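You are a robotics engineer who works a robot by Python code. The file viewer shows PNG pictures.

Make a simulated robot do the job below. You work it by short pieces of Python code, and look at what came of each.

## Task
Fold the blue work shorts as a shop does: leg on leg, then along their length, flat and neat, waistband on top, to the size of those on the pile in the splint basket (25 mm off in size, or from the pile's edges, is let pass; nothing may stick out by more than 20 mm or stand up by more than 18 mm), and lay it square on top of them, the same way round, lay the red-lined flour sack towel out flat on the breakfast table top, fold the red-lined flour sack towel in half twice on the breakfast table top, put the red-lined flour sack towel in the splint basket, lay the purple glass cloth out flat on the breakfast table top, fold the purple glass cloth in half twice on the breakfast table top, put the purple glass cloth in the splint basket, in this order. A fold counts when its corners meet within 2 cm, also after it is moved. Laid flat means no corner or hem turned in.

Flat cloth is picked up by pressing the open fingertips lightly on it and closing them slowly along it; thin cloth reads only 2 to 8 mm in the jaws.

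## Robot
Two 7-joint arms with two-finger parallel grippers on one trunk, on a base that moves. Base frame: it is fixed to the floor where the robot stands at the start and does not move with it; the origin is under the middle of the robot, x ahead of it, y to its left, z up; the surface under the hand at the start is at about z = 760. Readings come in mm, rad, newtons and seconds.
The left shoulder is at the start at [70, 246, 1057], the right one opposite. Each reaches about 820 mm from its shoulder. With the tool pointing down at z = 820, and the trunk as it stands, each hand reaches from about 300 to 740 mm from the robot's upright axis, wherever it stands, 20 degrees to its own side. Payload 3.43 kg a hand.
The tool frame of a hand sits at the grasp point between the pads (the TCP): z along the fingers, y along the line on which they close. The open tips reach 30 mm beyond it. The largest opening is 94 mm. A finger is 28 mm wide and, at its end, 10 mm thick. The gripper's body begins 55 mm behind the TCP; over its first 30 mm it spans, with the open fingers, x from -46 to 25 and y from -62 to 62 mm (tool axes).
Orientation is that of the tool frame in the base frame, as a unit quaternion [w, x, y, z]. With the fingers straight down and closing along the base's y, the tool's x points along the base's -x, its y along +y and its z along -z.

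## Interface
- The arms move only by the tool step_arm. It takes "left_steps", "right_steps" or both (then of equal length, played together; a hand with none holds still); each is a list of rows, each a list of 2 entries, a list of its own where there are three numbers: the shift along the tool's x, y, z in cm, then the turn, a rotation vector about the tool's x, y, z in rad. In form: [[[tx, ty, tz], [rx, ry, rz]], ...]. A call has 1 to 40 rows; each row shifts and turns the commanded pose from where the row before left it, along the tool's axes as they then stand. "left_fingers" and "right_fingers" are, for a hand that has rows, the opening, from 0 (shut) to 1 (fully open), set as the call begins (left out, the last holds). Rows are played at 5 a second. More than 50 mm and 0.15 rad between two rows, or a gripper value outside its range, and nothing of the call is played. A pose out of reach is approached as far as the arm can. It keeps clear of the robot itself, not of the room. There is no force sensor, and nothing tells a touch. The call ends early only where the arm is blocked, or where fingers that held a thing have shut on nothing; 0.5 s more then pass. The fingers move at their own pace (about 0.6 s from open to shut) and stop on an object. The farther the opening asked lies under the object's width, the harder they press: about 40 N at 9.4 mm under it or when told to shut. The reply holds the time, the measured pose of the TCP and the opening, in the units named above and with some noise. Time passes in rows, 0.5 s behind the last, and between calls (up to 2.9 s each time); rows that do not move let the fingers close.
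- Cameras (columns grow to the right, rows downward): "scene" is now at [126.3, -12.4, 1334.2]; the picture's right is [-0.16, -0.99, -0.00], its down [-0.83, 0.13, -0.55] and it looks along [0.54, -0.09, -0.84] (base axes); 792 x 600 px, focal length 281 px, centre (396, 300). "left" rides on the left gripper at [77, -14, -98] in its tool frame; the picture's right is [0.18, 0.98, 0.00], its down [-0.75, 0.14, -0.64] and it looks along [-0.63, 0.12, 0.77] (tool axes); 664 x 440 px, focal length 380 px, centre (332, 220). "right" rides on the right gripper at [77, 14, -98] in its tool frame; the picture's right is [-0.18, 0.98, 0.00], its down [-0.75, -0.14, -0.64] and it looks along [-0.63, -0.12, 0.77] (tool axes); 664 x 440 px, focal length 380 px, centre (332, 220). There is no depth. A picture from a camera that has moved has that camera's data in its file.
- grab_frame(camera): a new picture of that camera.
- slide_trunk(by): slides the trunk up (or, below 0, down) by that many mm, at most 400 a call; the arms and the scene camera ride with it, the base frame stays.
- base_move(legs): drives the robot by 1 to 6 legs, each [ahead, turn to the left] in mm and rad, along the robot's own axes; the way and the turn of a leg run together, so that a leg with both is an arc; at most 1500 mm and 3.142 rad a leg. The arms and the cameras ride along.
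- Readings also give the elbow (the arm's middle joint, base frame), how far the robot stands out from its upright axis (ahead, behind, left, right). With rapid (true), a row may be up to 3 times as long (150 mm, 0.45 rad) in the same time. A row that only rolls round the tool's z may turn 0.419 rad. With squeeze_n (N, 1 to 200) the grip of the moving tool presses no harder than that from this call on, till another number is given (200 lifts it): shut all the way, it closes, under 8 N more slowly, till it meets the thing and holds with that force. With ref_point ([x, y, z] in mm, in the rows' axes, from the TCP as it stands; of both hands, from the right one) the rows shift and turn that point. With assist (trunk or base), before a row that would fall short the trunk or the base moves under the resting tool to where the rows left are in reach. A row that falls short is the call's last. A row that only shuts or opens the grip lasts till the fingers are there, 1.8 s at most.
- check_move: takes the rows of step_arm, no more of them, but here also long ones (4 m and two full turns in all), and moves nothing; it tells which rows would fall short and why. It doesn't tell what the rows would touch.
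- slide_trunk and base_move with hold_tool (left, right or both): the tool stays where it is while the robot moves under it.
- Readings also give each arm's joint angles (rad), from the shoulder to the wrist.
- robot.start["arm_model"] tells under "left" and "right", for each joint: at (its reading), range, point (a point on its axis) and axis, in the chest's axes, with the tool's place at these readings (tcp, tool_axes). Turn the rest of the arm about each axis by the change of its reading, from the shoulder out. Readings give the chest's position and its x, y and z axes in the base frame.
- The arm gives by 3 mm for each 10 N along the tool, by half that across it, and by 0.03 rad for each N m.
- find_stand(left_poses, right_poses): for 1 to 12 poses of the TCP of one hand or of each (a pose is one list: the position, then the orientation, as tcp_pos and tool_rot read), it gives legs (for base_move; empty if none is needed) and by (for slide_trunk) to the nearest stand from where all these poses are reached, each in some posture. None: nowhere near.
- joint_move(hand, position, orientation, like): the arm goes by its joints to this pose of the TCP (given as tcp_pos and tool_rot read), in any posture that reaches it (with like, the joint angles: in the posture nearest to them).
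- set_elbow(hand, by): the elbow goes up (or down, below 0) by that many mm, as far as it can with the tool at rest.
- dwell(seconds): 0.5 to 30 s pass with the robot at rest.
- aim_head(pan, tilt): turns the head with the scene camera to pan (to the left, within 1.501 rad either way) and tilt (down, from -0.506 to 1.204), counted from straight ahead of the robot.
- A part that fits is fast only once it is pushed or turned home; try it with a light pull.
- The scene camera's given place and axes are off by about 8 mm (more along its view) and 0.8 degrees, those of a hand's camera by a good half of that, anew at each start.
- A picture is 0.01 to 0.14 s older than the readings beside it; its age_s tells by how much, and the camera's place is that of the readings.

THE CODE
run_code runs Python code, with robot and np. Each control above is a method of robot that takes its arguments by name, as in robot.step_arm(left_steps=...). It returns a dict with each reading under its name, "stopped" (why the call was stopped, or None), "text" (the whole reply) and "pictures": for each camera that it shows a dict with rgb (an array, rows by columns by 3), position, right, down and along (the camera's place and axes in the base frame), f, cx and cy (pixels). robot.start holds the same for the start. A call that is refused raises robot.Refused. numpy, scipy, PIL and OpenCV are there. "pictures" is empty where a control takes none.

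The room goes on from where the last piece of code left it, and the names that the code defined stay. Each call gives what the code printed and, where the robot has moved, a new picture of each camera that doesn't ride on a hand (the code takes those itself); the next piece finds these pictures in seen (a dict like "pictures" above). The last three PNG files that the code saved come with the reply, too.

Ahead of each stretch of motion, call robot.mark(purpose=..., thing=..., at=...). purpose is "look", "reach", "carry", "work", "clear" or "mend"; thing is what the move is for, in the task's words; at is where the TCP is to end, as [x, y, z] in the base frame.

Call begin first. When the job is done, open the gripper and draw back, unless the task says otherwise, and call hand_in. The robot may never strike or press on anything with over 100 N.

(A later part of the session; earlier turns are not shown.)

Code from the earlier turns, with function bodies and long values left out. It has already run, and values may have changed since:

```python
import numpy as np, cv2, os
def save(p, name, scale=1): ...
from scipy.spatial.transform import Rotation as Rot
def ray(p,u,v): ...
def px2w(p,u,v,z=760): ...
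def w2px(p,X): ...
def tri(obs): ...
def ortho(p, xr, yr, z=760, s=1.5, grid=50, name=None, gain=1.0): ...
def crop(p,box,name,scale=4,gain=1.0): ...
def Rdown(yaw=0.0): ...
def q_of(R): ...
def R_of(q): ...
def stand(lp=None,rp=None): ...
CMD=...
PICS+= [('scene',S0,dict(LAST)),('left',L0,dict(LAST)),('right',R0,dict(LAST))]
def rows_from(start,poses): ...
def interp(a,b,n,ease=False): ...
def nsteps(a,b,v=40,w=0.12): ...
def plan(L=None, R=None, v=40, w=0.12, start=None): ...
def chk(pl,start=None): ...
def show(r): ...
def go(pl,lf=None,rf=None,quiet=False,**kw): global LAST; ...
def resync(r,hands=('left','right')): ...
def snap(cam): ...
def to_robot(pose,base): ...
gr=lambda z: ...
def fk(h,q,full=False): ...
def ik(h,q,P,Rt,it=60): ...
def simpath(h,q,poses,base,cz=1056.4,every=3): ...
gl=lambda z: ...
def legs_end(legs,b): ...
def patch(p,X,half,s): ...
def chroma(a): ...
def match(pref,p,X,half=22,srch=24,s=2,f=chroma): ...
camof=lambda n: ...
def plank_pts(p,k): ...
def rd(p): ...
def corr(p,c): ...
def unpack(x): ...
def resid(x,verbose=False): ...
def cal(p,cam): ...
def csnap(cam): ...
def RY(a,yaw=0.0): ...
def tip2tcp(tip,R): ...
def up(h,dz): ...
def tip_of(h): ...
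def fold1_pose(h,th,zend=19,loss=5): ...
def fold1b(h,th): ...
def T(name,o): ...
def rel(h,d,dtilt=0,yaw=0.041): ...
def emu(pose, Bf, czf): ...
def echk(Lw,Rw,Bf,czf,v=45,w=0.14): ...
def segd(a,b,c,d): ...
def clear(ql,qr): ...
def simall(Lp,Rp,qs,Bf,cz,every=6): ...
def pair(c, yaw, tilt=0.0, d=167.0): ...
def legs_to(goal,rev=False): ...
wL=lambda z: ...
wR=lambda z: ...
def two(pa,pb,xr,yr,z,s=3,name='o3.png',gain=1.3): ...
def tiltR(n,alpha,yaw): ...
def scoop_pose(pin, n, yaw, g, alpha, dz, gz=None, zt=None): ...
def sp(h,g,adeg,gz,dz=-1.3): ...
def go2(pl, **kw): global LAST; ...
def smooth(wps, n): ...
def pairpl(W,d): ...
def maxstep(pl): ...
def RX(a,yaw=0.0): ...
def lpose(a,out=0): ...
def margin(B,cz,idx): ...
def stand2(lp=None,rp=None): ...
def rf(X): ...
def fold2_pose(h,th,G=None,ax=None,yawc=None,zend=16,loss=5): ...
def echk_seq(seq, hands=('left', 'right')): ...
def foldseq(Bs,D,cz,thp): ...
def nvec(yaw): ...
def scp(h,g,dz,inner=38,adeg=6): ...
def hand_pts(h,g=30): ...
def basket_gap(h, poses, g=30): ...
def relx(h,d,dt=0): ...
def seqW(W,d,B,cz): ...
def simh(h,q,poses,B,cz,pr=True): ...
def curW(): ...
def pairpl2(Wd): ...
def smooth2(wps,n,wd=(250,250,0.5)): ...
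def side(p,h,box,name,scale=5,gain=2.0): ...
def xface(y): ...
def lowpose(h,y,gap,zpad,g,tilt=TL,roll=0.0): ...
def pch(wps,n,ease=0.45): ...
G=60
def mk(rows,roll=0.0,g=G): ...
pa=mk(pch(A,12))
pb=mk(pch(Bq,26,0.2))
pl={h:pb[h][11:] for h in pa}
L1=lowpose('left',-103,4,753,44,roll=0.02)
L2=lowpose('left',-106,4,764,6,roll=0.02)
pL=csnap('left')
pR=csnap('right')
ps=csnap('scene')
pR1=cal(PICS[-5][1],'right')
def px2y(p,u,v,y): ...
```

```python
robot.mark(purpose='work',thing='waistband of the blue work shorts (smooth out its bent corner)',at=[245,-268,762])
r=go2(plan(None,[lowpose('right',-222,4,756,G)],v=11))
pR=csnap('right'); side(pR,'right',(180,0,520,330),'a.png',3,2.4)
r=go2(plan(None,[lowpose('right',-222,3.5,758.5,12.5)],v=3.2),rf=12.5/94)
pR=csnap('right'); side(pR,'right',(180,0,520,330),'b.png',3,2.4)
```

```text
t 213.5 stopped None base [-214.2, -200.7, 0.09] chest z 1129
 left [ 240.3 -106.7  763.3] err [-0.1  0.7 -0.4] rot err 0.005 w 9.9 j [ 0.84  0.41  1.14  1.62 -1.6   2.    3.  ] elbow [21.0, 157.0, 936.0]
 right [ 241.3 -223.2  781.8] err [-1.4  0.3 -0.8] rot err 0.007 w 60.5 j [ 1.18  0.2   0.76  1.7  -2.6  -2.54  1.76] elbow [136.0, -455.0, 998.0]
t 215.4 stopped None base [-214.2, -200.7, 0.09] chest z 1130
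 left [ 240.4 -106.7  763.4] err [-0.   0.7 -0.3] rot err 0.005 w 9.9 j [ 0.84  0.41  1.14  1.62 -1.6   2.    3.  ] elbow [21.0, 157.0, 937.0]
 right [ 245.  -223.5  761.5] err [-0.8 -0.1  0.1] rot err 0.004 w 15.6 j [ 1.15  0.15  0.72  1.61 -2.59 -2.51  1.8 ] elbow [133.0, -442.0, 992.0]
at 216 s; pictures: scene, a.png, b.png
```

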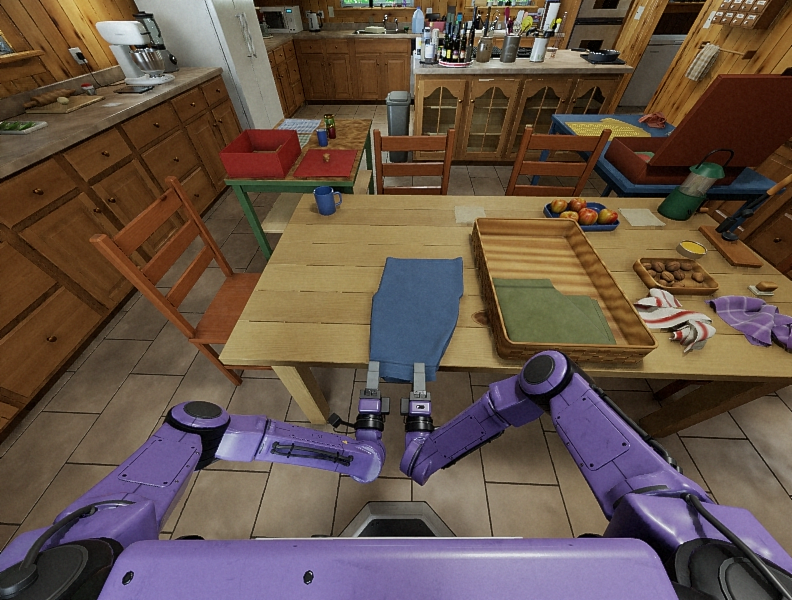

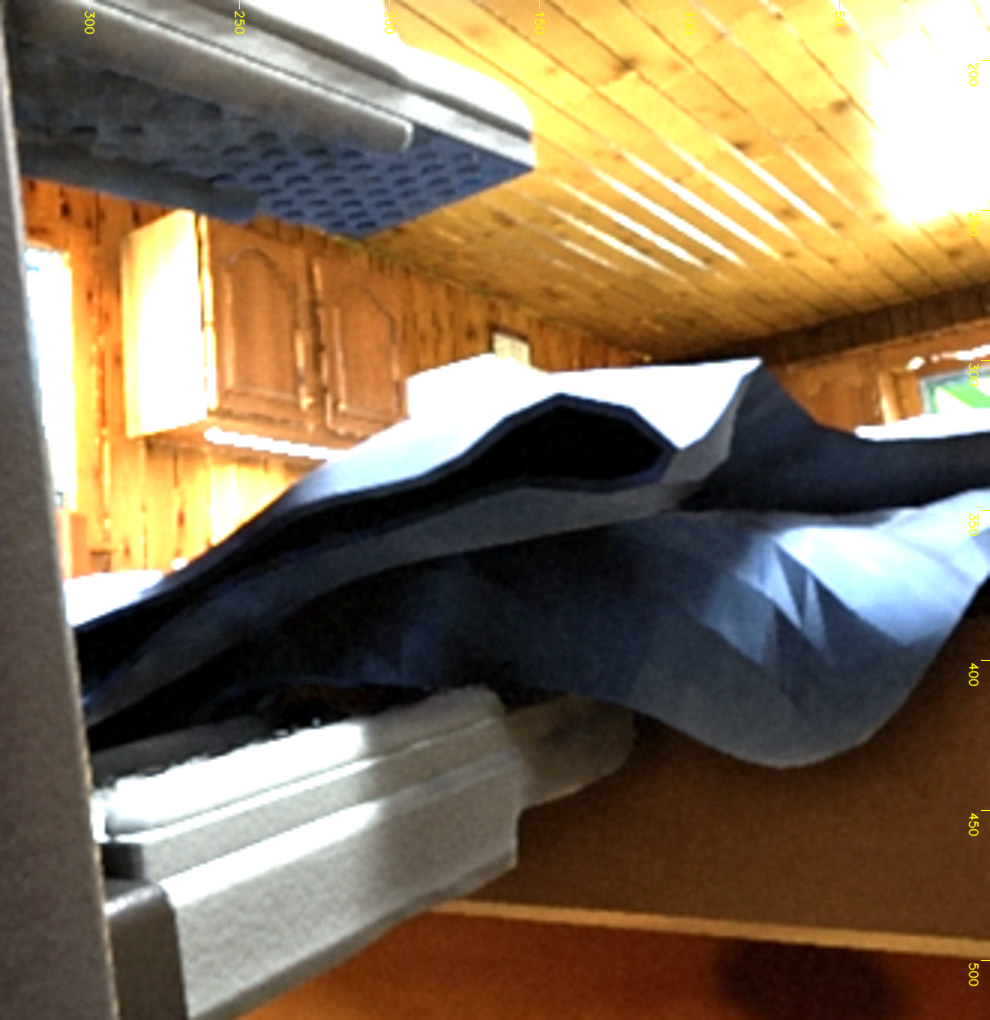

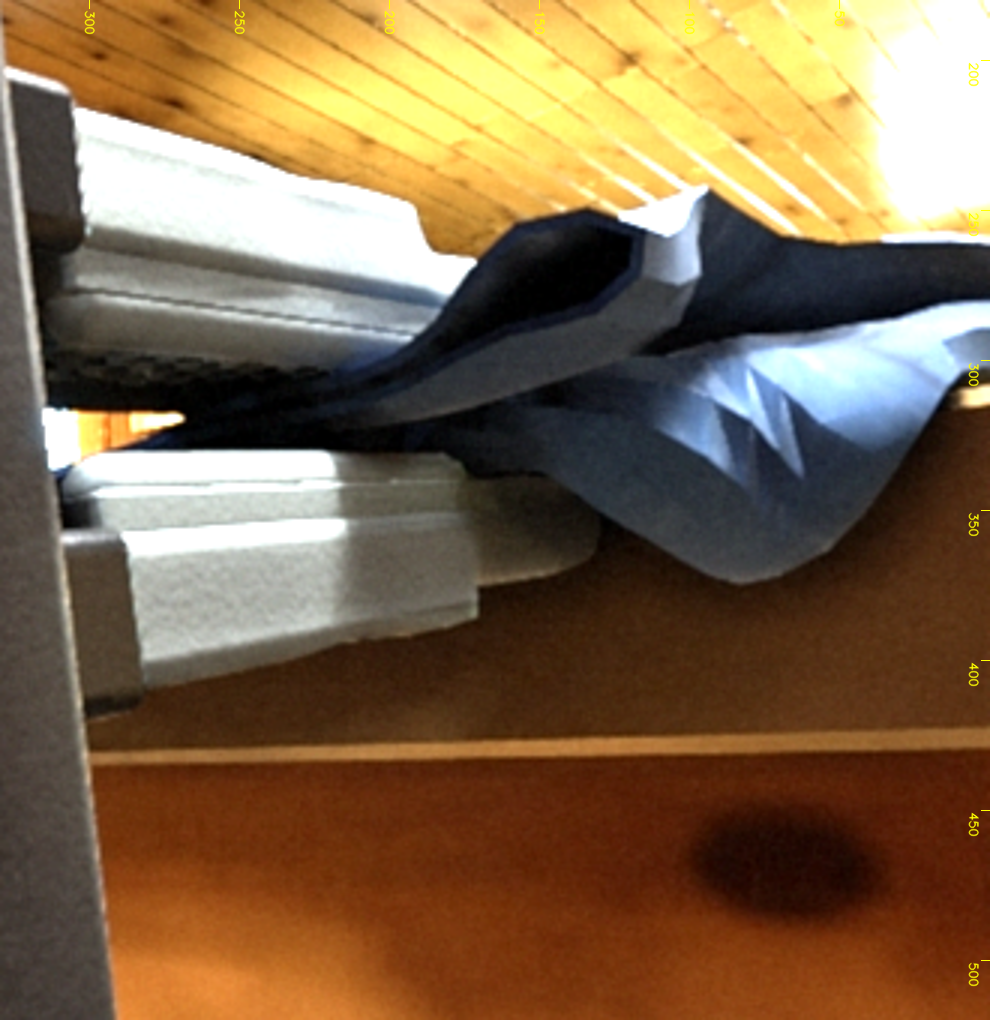

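```python
r=robot.grab_frame(camera='right'); print(r['time'],r['right_gripper_width'],r['left_gripper_width'])
pR=cal(r['pictures']['right'],'right'); side(pR,'right',(230,0,400,260),'b.png',5,3.0)
ps=csnap('scene'); crop(ps,(350,330,470,410),'c.png',10,1.6)
```

```text
Traceback (most recent call last):
  File "code100", line 1, in <module>
    r=robot.grab_frame(camera='right'); print(r['time'],r['right_gripper_width'],r['left_gripper_width'])
                                              ~^^^^^^^^
KeyError: 'time'
at 216 s; pictures: none, as the robot has not moved
```

```python
print(r['text'][:300])
pR=csnap('right'); side(pR,'right',(230,0,400,260),'b.png',5,3.0)
ps=csnap('scene'); crop(ps,(350,330,470,410),'c.png',10,1.6)
```

```text
taken
at 216 s; pictures: b.png, c.png
```

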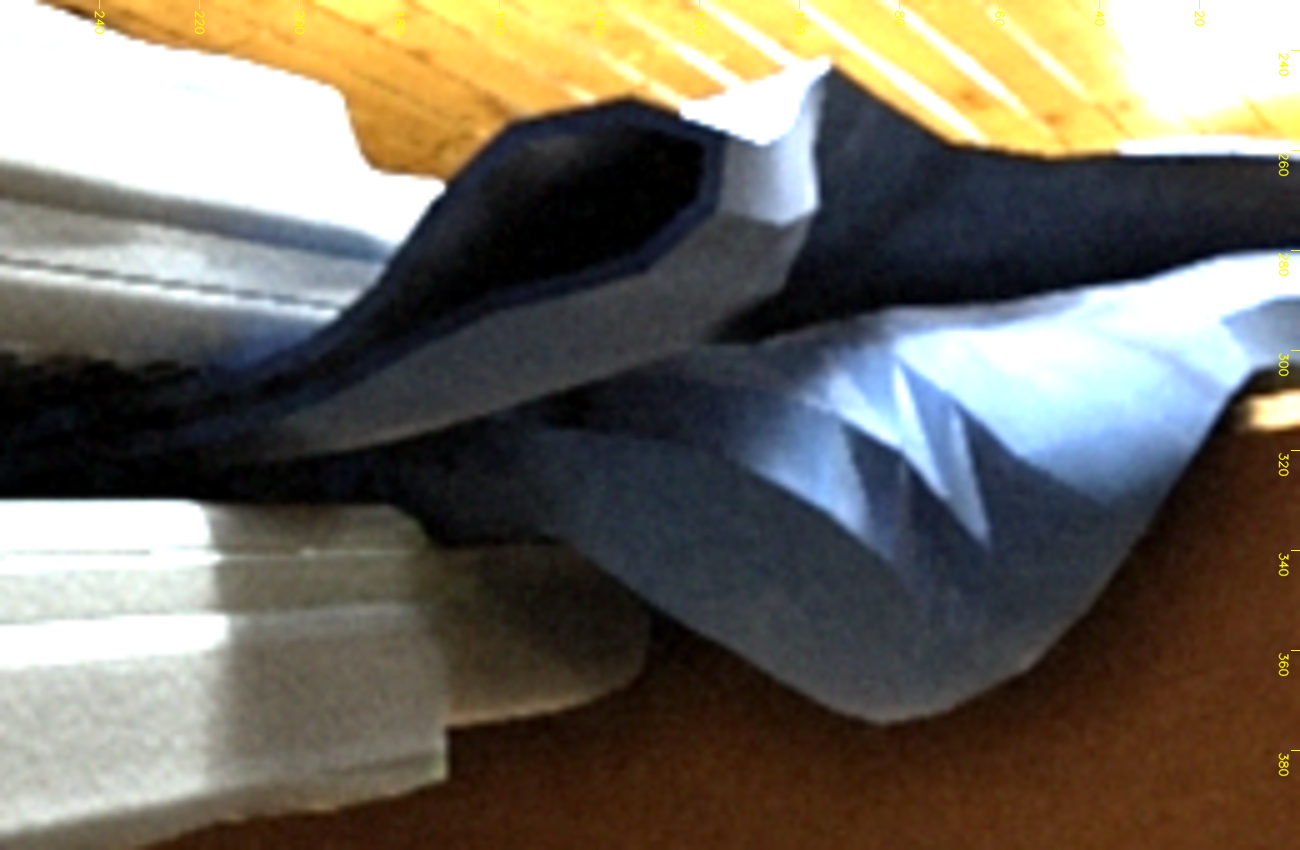

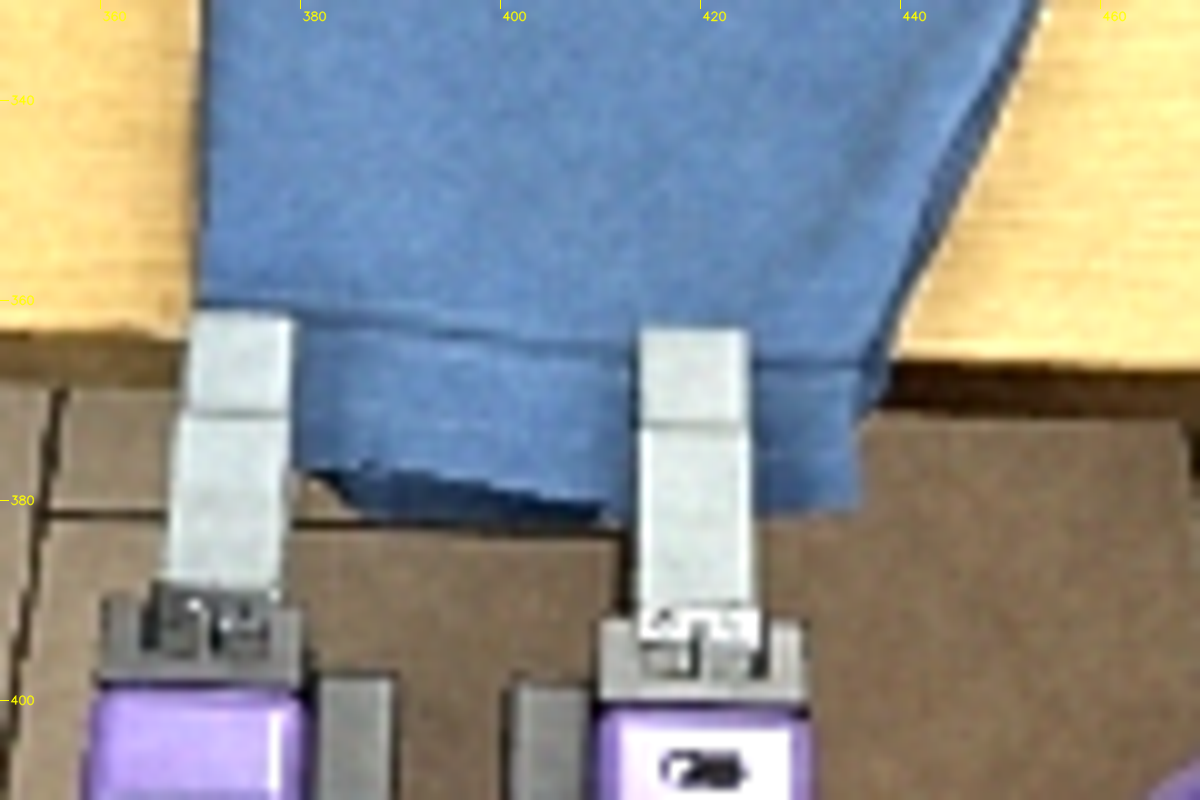

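```python
r=go2(plan(None,[lowpose('right',-244,3.5,758.5,12.5)],v=6))
pR=csnap('right'); side(pR,'right',(220,0,400,300),'a.png',4,3.0)
r=go2(plan(None,[lowpose('right',-264,3.5,758.5,12.5)],v=6))
pR=csnap('right'); side(pR,'right',(220,0,400,300),'b.png',4,3.0)
ps=csnap('scene'); crop(ps,(350,330,470,410),'c.png',10,1.6)
```

```text
t 216.8 stopped None base [-214.2, -200.7, 0.09] chest z 1130
 left [ 240.1 -108.4  763.6] err [-0.3 -1.  -0.1] rot err 0.004 w 9.9 j [ 0.84  0.41  1.14  1.62 -1.6   2.    3.  ] elbow [21.0, 156.0, 937.0]
 right [ 245.6 -243.5  762.2] err [-1.2  1.9  0.8] rot err 0.005 w 12.9 j [ 1.17  0.2   0.7   1.65 -2.61 -2.52  1.82] elbow [135.0, -457.0, 997.0]
t 218.2 stopped None base [-214.2, -200.7, 0.09] chest z 1130
 left [ 240.1 -108.   763.5] err [-0.3 -0.6 -0.2] rot err 0.004 w 9.9 j [ 0.84  0.41  1.14  1.62 -1.6   2.    3.  ] elbow [21.0, 156.0, 937.0]
 right [ 246.4 -264.8  761.3] err [-1.3  0.6 -0.1] rot err 0.005 w 12.6 j [ 1.18  0.25  0.67  1.69 -2.62 -2.52  1.85] elbow [135.0, -472.0, 1001.0]
at 218 s; pictures: scene, a.png, b.png, c.png
```

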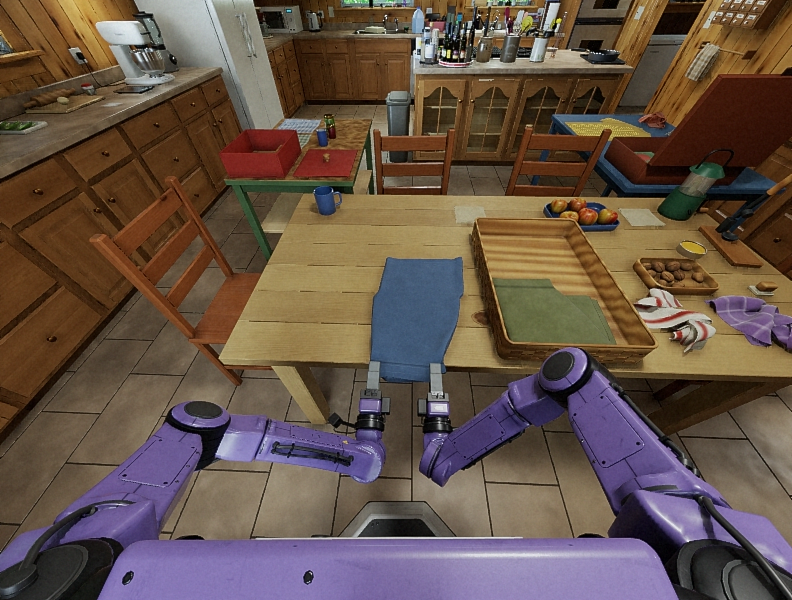

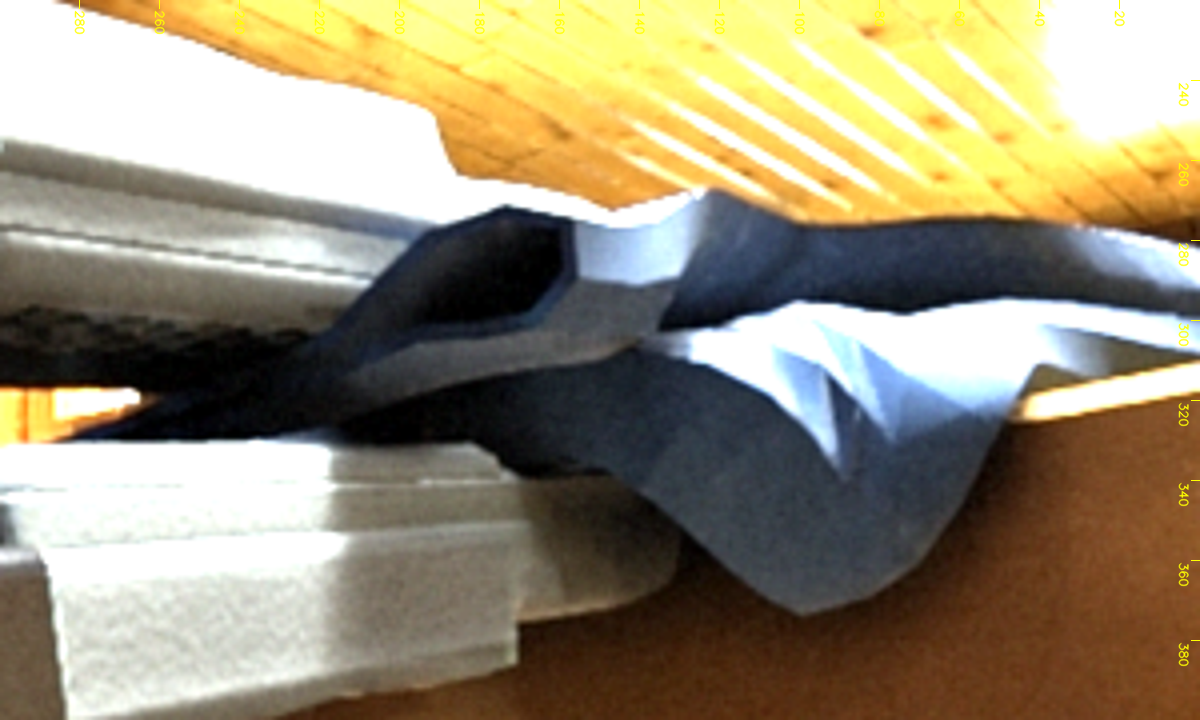

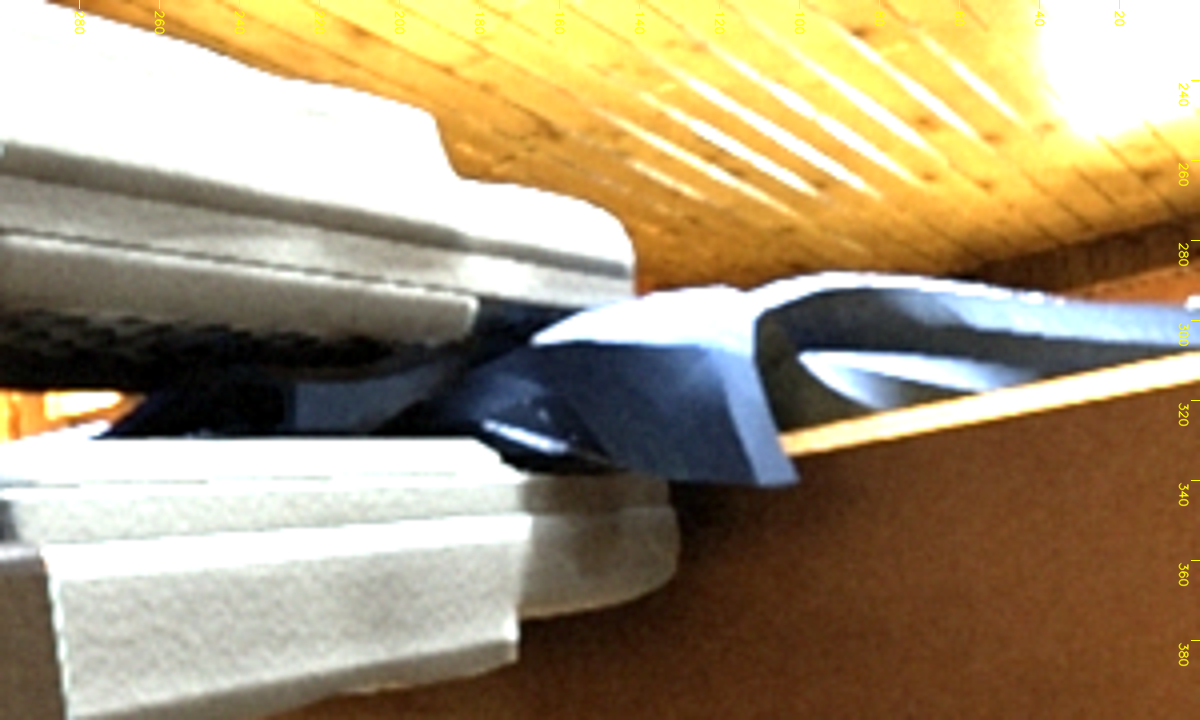

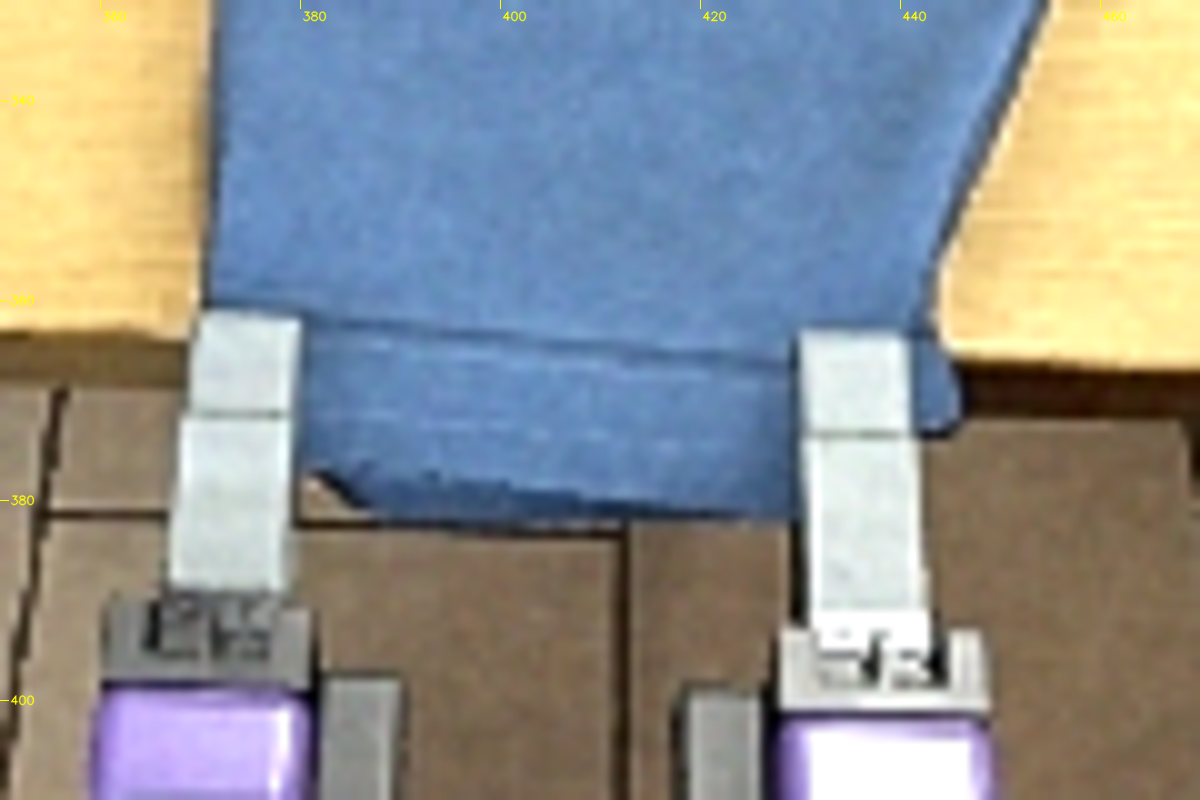

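```python
robot.mark(purpose='work',thing='blue work shorts (fold along their length)',at=[150,-182,1005])
r=go2({'right':[CMD['right']]},rf=0.0)
c0,d0,t0=curW(); print(c0,d0,t0)
Wp=[(*c0,0.049,t0,d0),(255,-182,790,0.04,-1.35,157),(225,-181,860,0.03,-0.85,157),(185,-181,935,0.025,-0.5,157),(155,-182,975,0.025,-0.28,157)]
pl=pairpl2(smooth2(Wp,22,wd=(250,120,0.5))); print(maxstep(pl)); rc=chk(pl)
if 'every row' in rc['text'] and r['right_gripper_width']>3:
    r=go2(pl)
    ps=csnap('scene'); ortho(ps,(180,760),(-420,20),z=764,s=1.8,grid=50,name='c.png',gain=1.4)
    pL=csnap('left'); pR=csnap('right'); save(pL,'a.png',1.3); save(pR,'b.png',1.3)
```

```text
t 219.1 stopped None base [-214.2, -200.7, 0.09] chest z 1130
 left [ 240.1 -108.1  763.5] err [-0.3 -0.7 -0.2] rot err 0.004 w 9.9 j [ 0.84  0.41  1.14  1.62 -1.6   2.    3.  ] elbow [21.0, 156.0, 937.0]
 right [ 246.3 -265.1  761.4] err [-1.4  0.3 -0. ] rot err 0.006 w 8.5 j [ 1.18  0.25  0.67  1.69 -2.62 -2.52  1.85] elbow [136.0, -472.0, 1001.0]
[ 273.86538156 -185.05314352  765.84715161] 158.14272559566717 -1.6801147208187022
{'left': (np.float64(16.0), np.float64(0.083)), 'right': (np.float64(16.1), np.float64(0.083))}
every row is in reach
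t 224.1 stopped None base [-214.2, -200.7, 0.09] chest z 1128
 left [ 144.6 -103.3 1003.2] err [-0.1  0.4 -0.6] rot err 0.005 w 9.5 j [1.38 0.62 1.93 2.32 0.45 2.36 2.21] elbow [67.0, 216.0, 1090.0]
 right [ 147.7 -259.7 1003. ] err [-1.   1.  -0.8] rot err 0.005 w 8.2 j [ 2.17  0.7   1.26  2.38 -0.99 -1.62  0.6 ] elbow [93.0, -589.0, 1256.0]
at 224 s; pictures: scene, c.png, a.png, b.png
```

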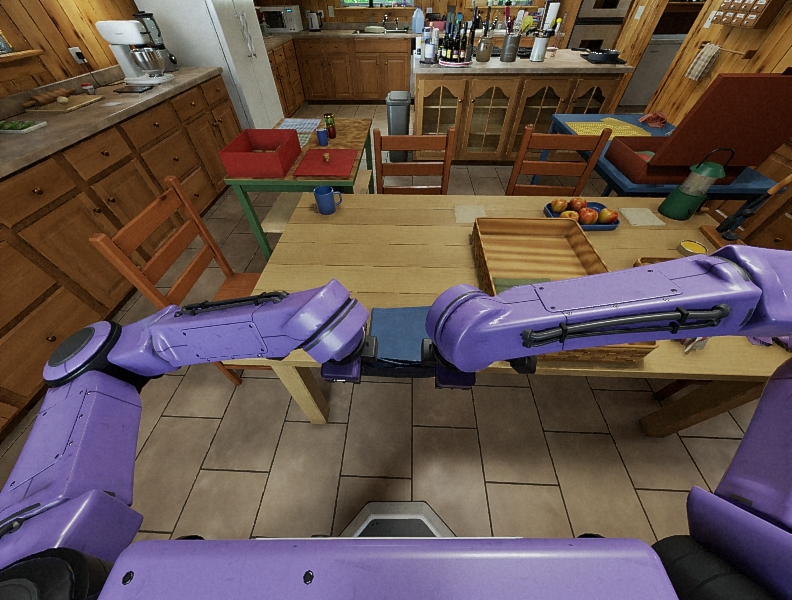

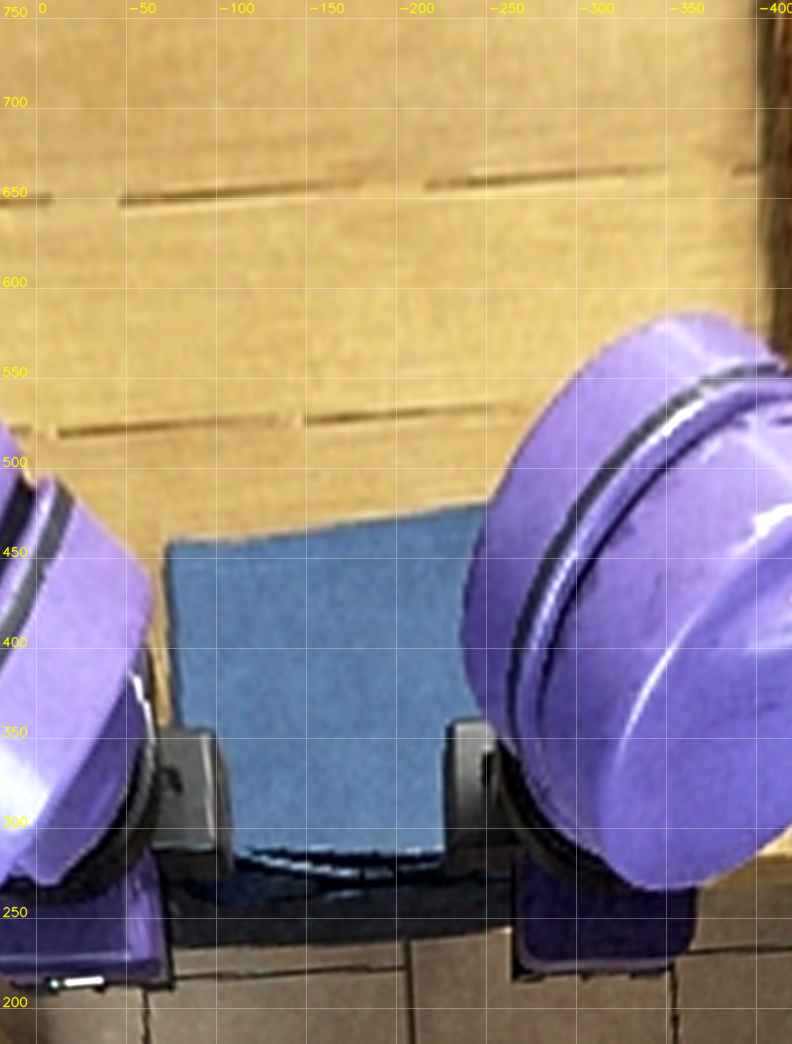

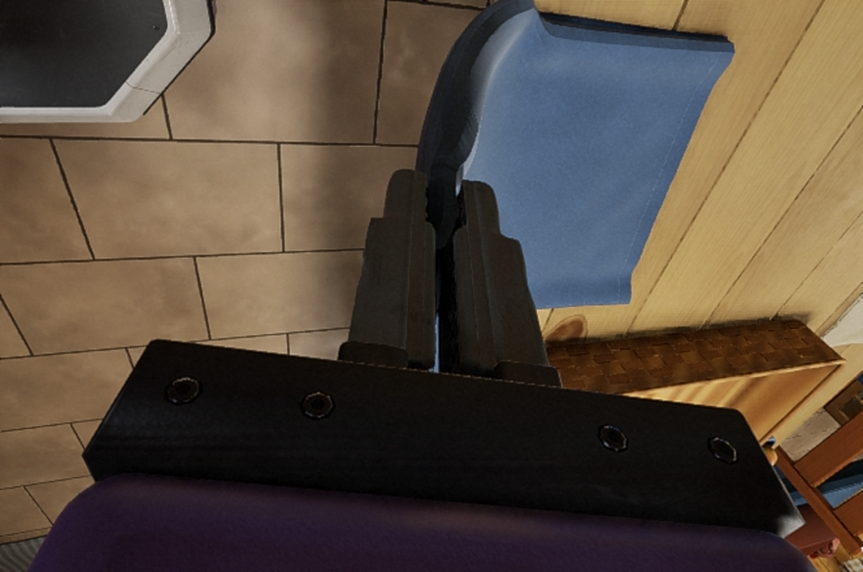

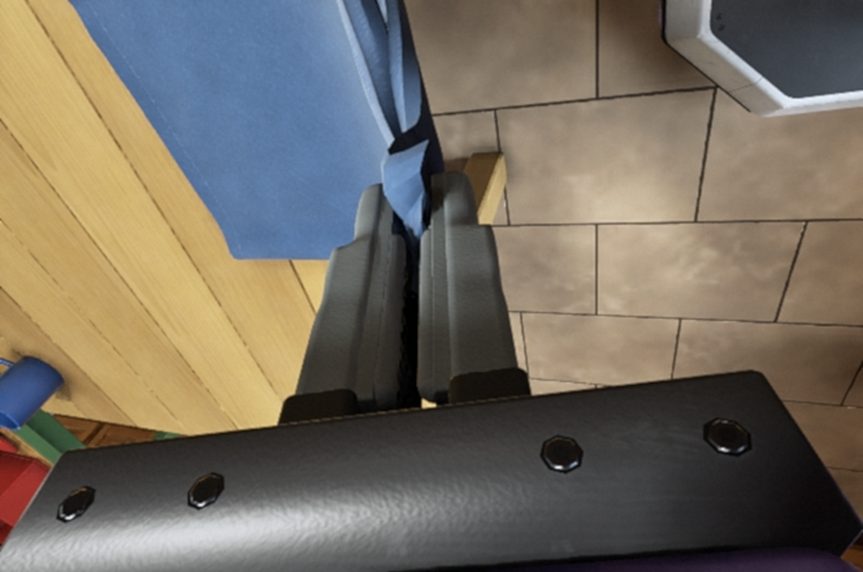

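```python
two(pL,pR,(180,560),(-420,0),764,s=2,name='o3.png')
```

```text
at 224 s; pictures: o3.png
```

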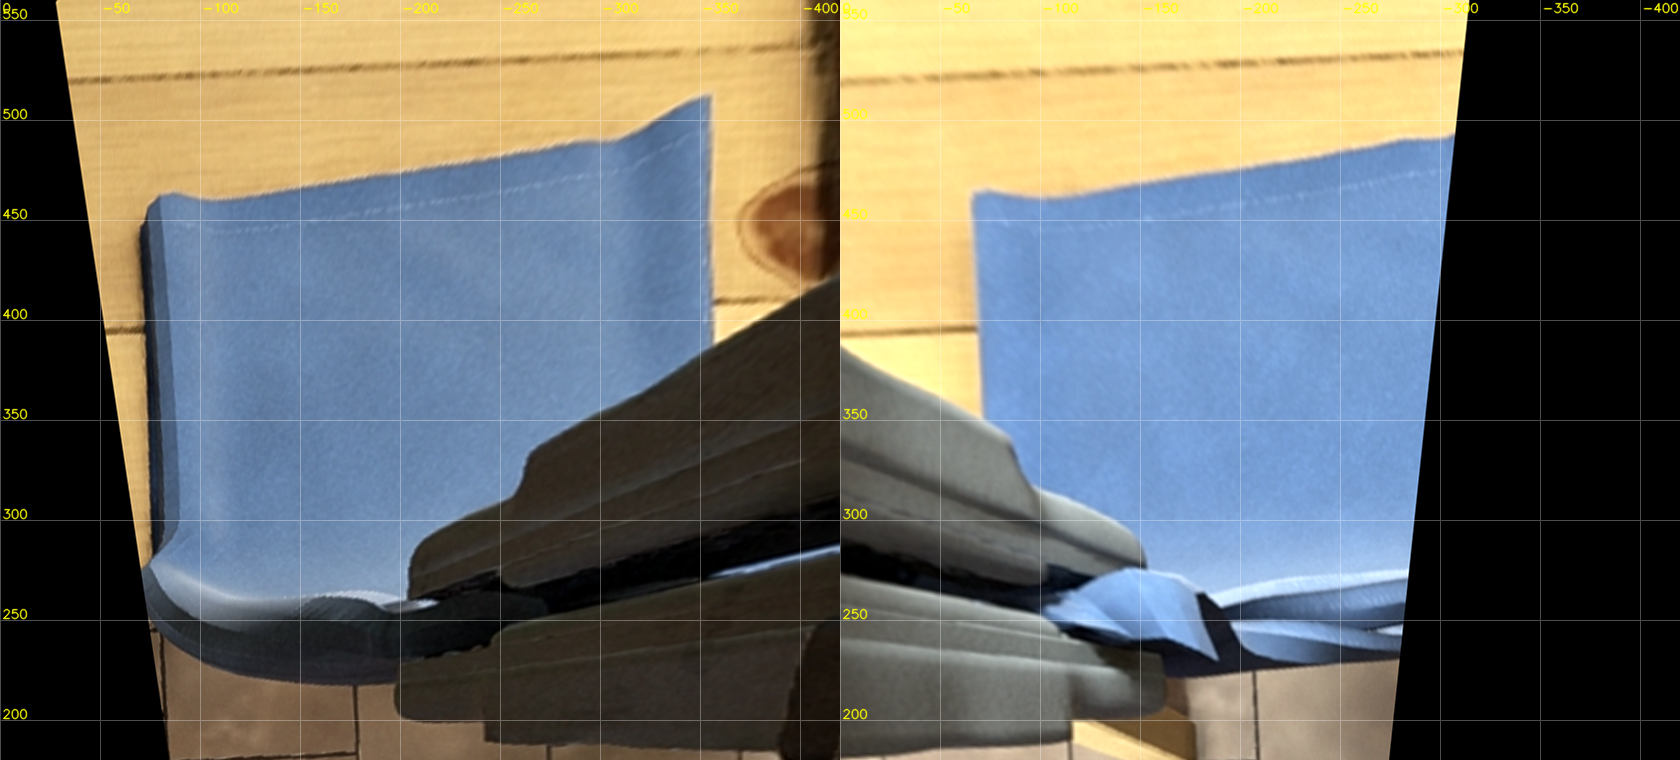

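```python
def pair3(c,yaw,tilt,d,roll=0.0):
    # roll>0: the right hand is drawn farther back along the tool
    a,b=pair(c,yaw,tilt,d=d); c=np.array(c,float)
    n=RY(tilt,yaw).apply([np.cos(yaw),np.sin(yaw),0]); Q=Rot.from_rotvec(-roll*n)
    return (c+Q.apply(a[0]-c),Q*a[1]),(c+Q.apply(b[0]-c),Q*b[1])
def pairpl3(Wd):
    ps=[pair3(w[:3],w[3],w[4],w[5],w[6]) for w in Wd]
    return {'left':[p[0] for p in ps],'right':[p[1] for p in ps]}
Wq=[(0,155,-182,975,0.025,-0.28,157,0),(1,142,-174,982,-0.03,-0.28,157,0.09)]
pl=pairpl3(pch(Wq,6)); print(pl['left'][-1][0],pl['right'][-1][0]); rc=chk(pl)
if 'every row' in rc['text']:
    r=go2(pl); pL=csnap('left'); pR=csnap('right'); two(pL,pR,(180,560),(-420,0),764,s=2,name='o3.png')
```

```text
[ 138.12153652  -92.96855612 1003.93427963] [ 129.53342164 -249.14580489 1017.49566779]
every row is in reach
t 226.1 stopped None base [-214.2, -200.7, 0.09] chest z 1128
 left [ 137.8  -92.7 1003.5] err [-0.3  0.3 -0.4] rot err 0.005 w 9.5 j [1.26 0.72 2.04 2.39 0.52 2.26 2.17] elbow [44.0, 239.0, 1070.0]
 right [ 128.3 -249.  1016.7] err [-1.2  0.1 -0.8] rot err 0.004 w 8.2 j [ 2.28  0.56  1.26  2.35 -0.83 -1.67  0.74] elbow [91.0, -554.0, 1290.0]
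at 226 s; pictures: scene, o3.png
```

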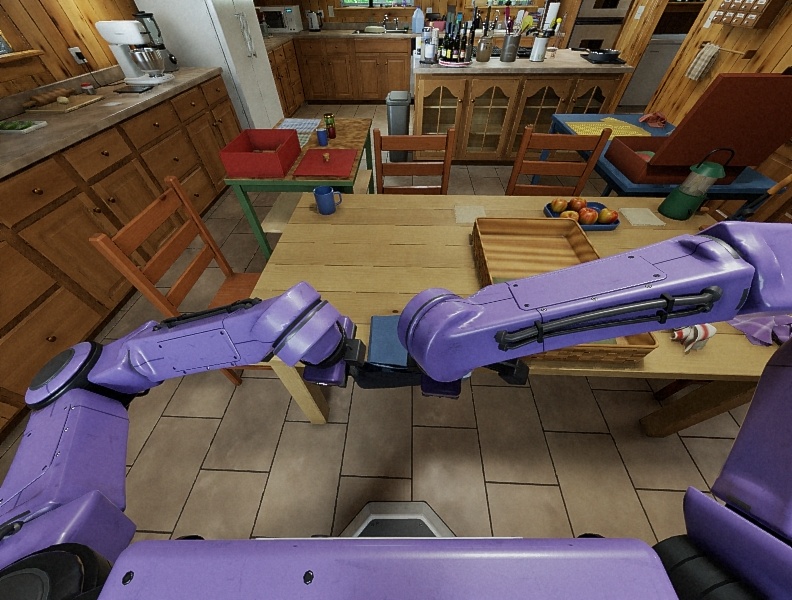

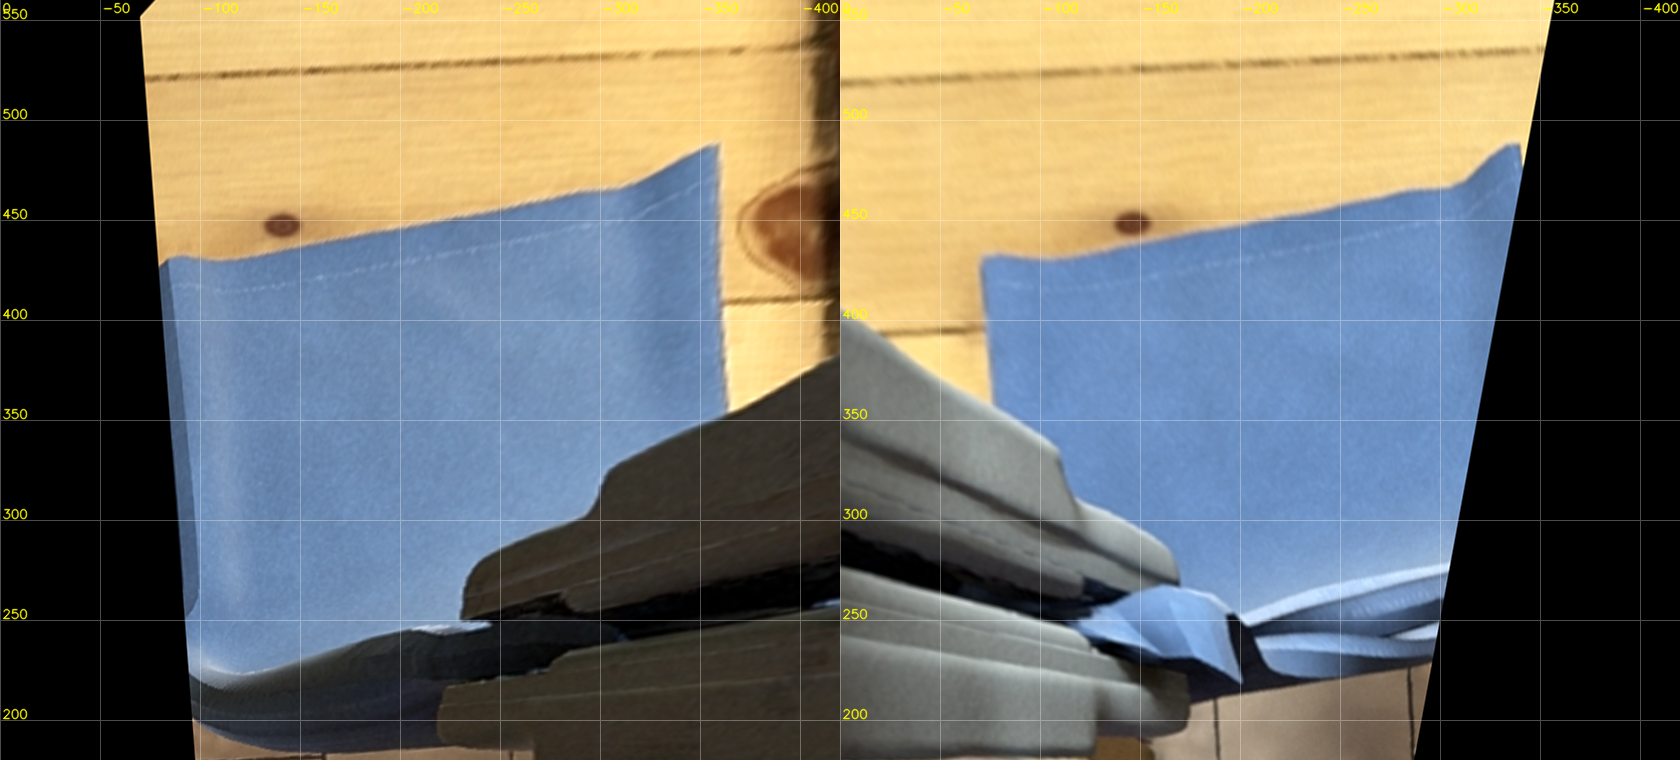

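```python
Wq=[(0,142,-174,982,-0.03,-0.28,157,0.09),(1,153,-118,982,-0.03,-0.28,157,0.06)]
pl=pairpl3(pch(Wq,7)); rc=chk(pl)
if 'every row' in rc['text']:
    r=go2(pl); pL=csnap('left'); pR=csnap('right'); two(pL,pR,(180,560),(-420,0),764,s=2,name='o3.png')
```

```text
every row is in reach
t 228.2 stopped None base [-214.2, -200.7, 0.09] chest z 1129
 left [ 148.8  -37.7 1005.6] err [ 0.4 -0.  -0.7] rot err 0.002 w 9.5 j [1.23 0.91 2.11 2.41 0.59 2.2  2.05] elbow [3.0, 279.0, 1078.0]
 right [ 139.8 -193.7 1015. ] err [-1.3  0.5 -0.3] rot err 0.003 w 8.2 j [ 2.22  0.38  1.3   2.18 -0.85 -1.63  0.75] elbow [110.0, -501.9, 1292.0]
at 228 s; pictures: scene, o3.png
```

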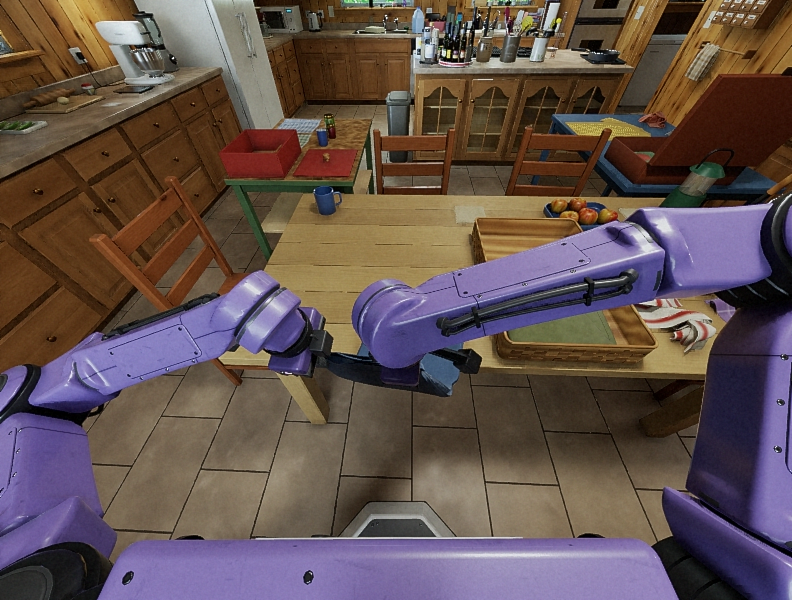

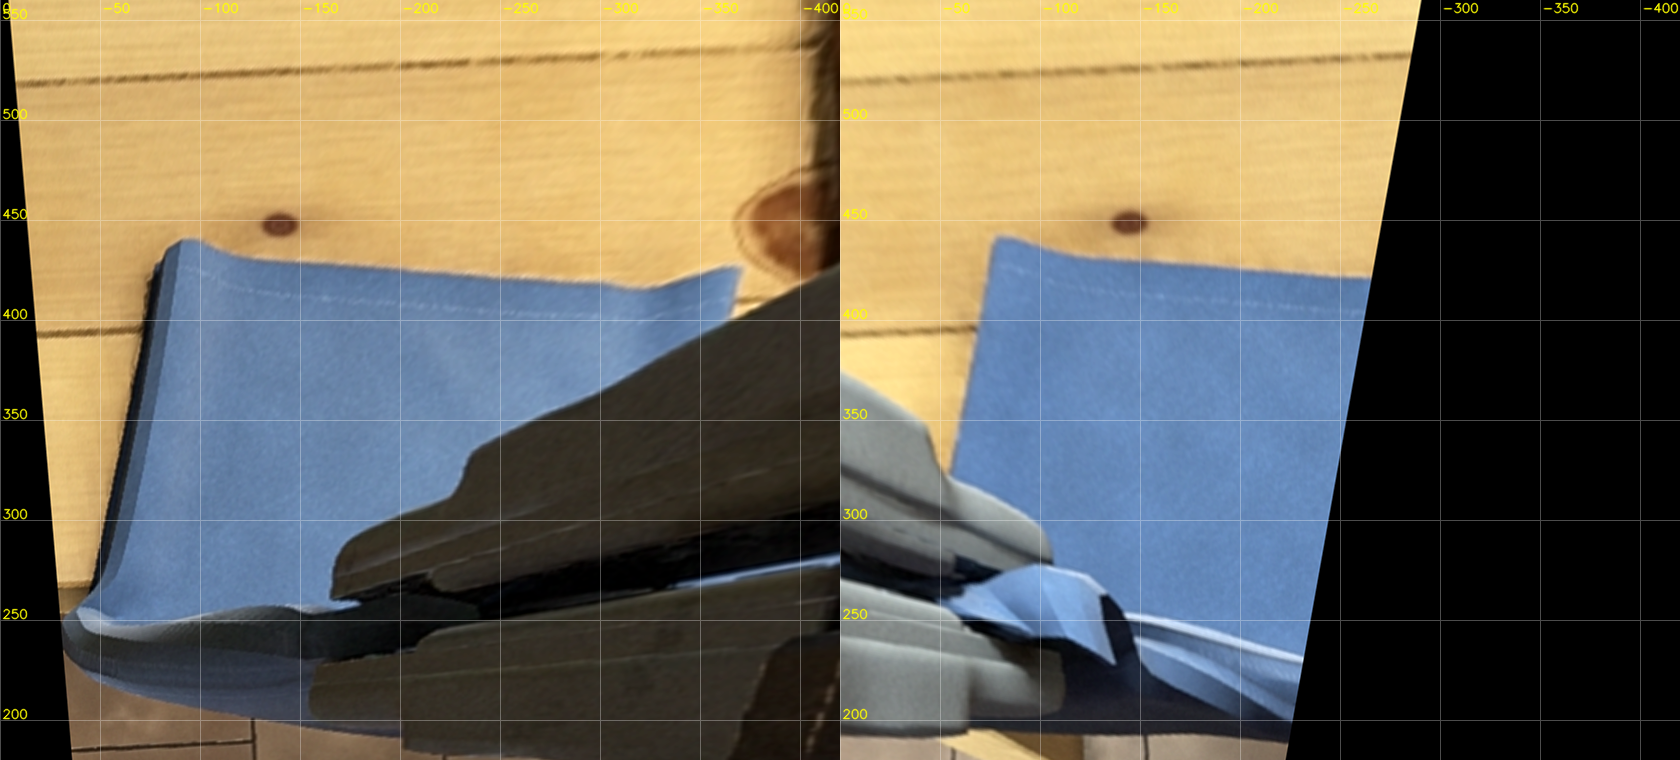

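```python
Wq=[(0,153,-118,982,-0.03,-0.28,157,0.06),(1,178,-138,982,0.0,-0.25,157,0.04)]
pl=pairpl3(pch(Wq,5)); rc=chk(pl)
if 'every row' in rc['text']:
    r=go2(pl); pL=csnap('left'); pR=csnap('right'); two(pL,pR,(180,560),(-420,0),764,s=2,name='o3.png')
```

```text
every row is in reach
t 229.9 stopped None base [-214.2, -200.7, 0.09] chest z 1129
 left [ 171.4  -58.2 1006.9] err [ 0.   0.2 -1.1] rot err 0.003 w 9.5 j [1.31 0.79 2.03 2.29 0.55 2.26 2.06] elbow [33.0, 254.0, 1082.9]
 right [ 169.3 -214.8 1013.1] err [-0.5  0.4 -1. ] rot err 0.001 w 8.2 j [ 2.16  0.5   1.29  2.17 -0.89 -1.64  0.61] elbow [113.0, -535.0, 1270.0]
at 230 s; pictures: scene, o3.png
```

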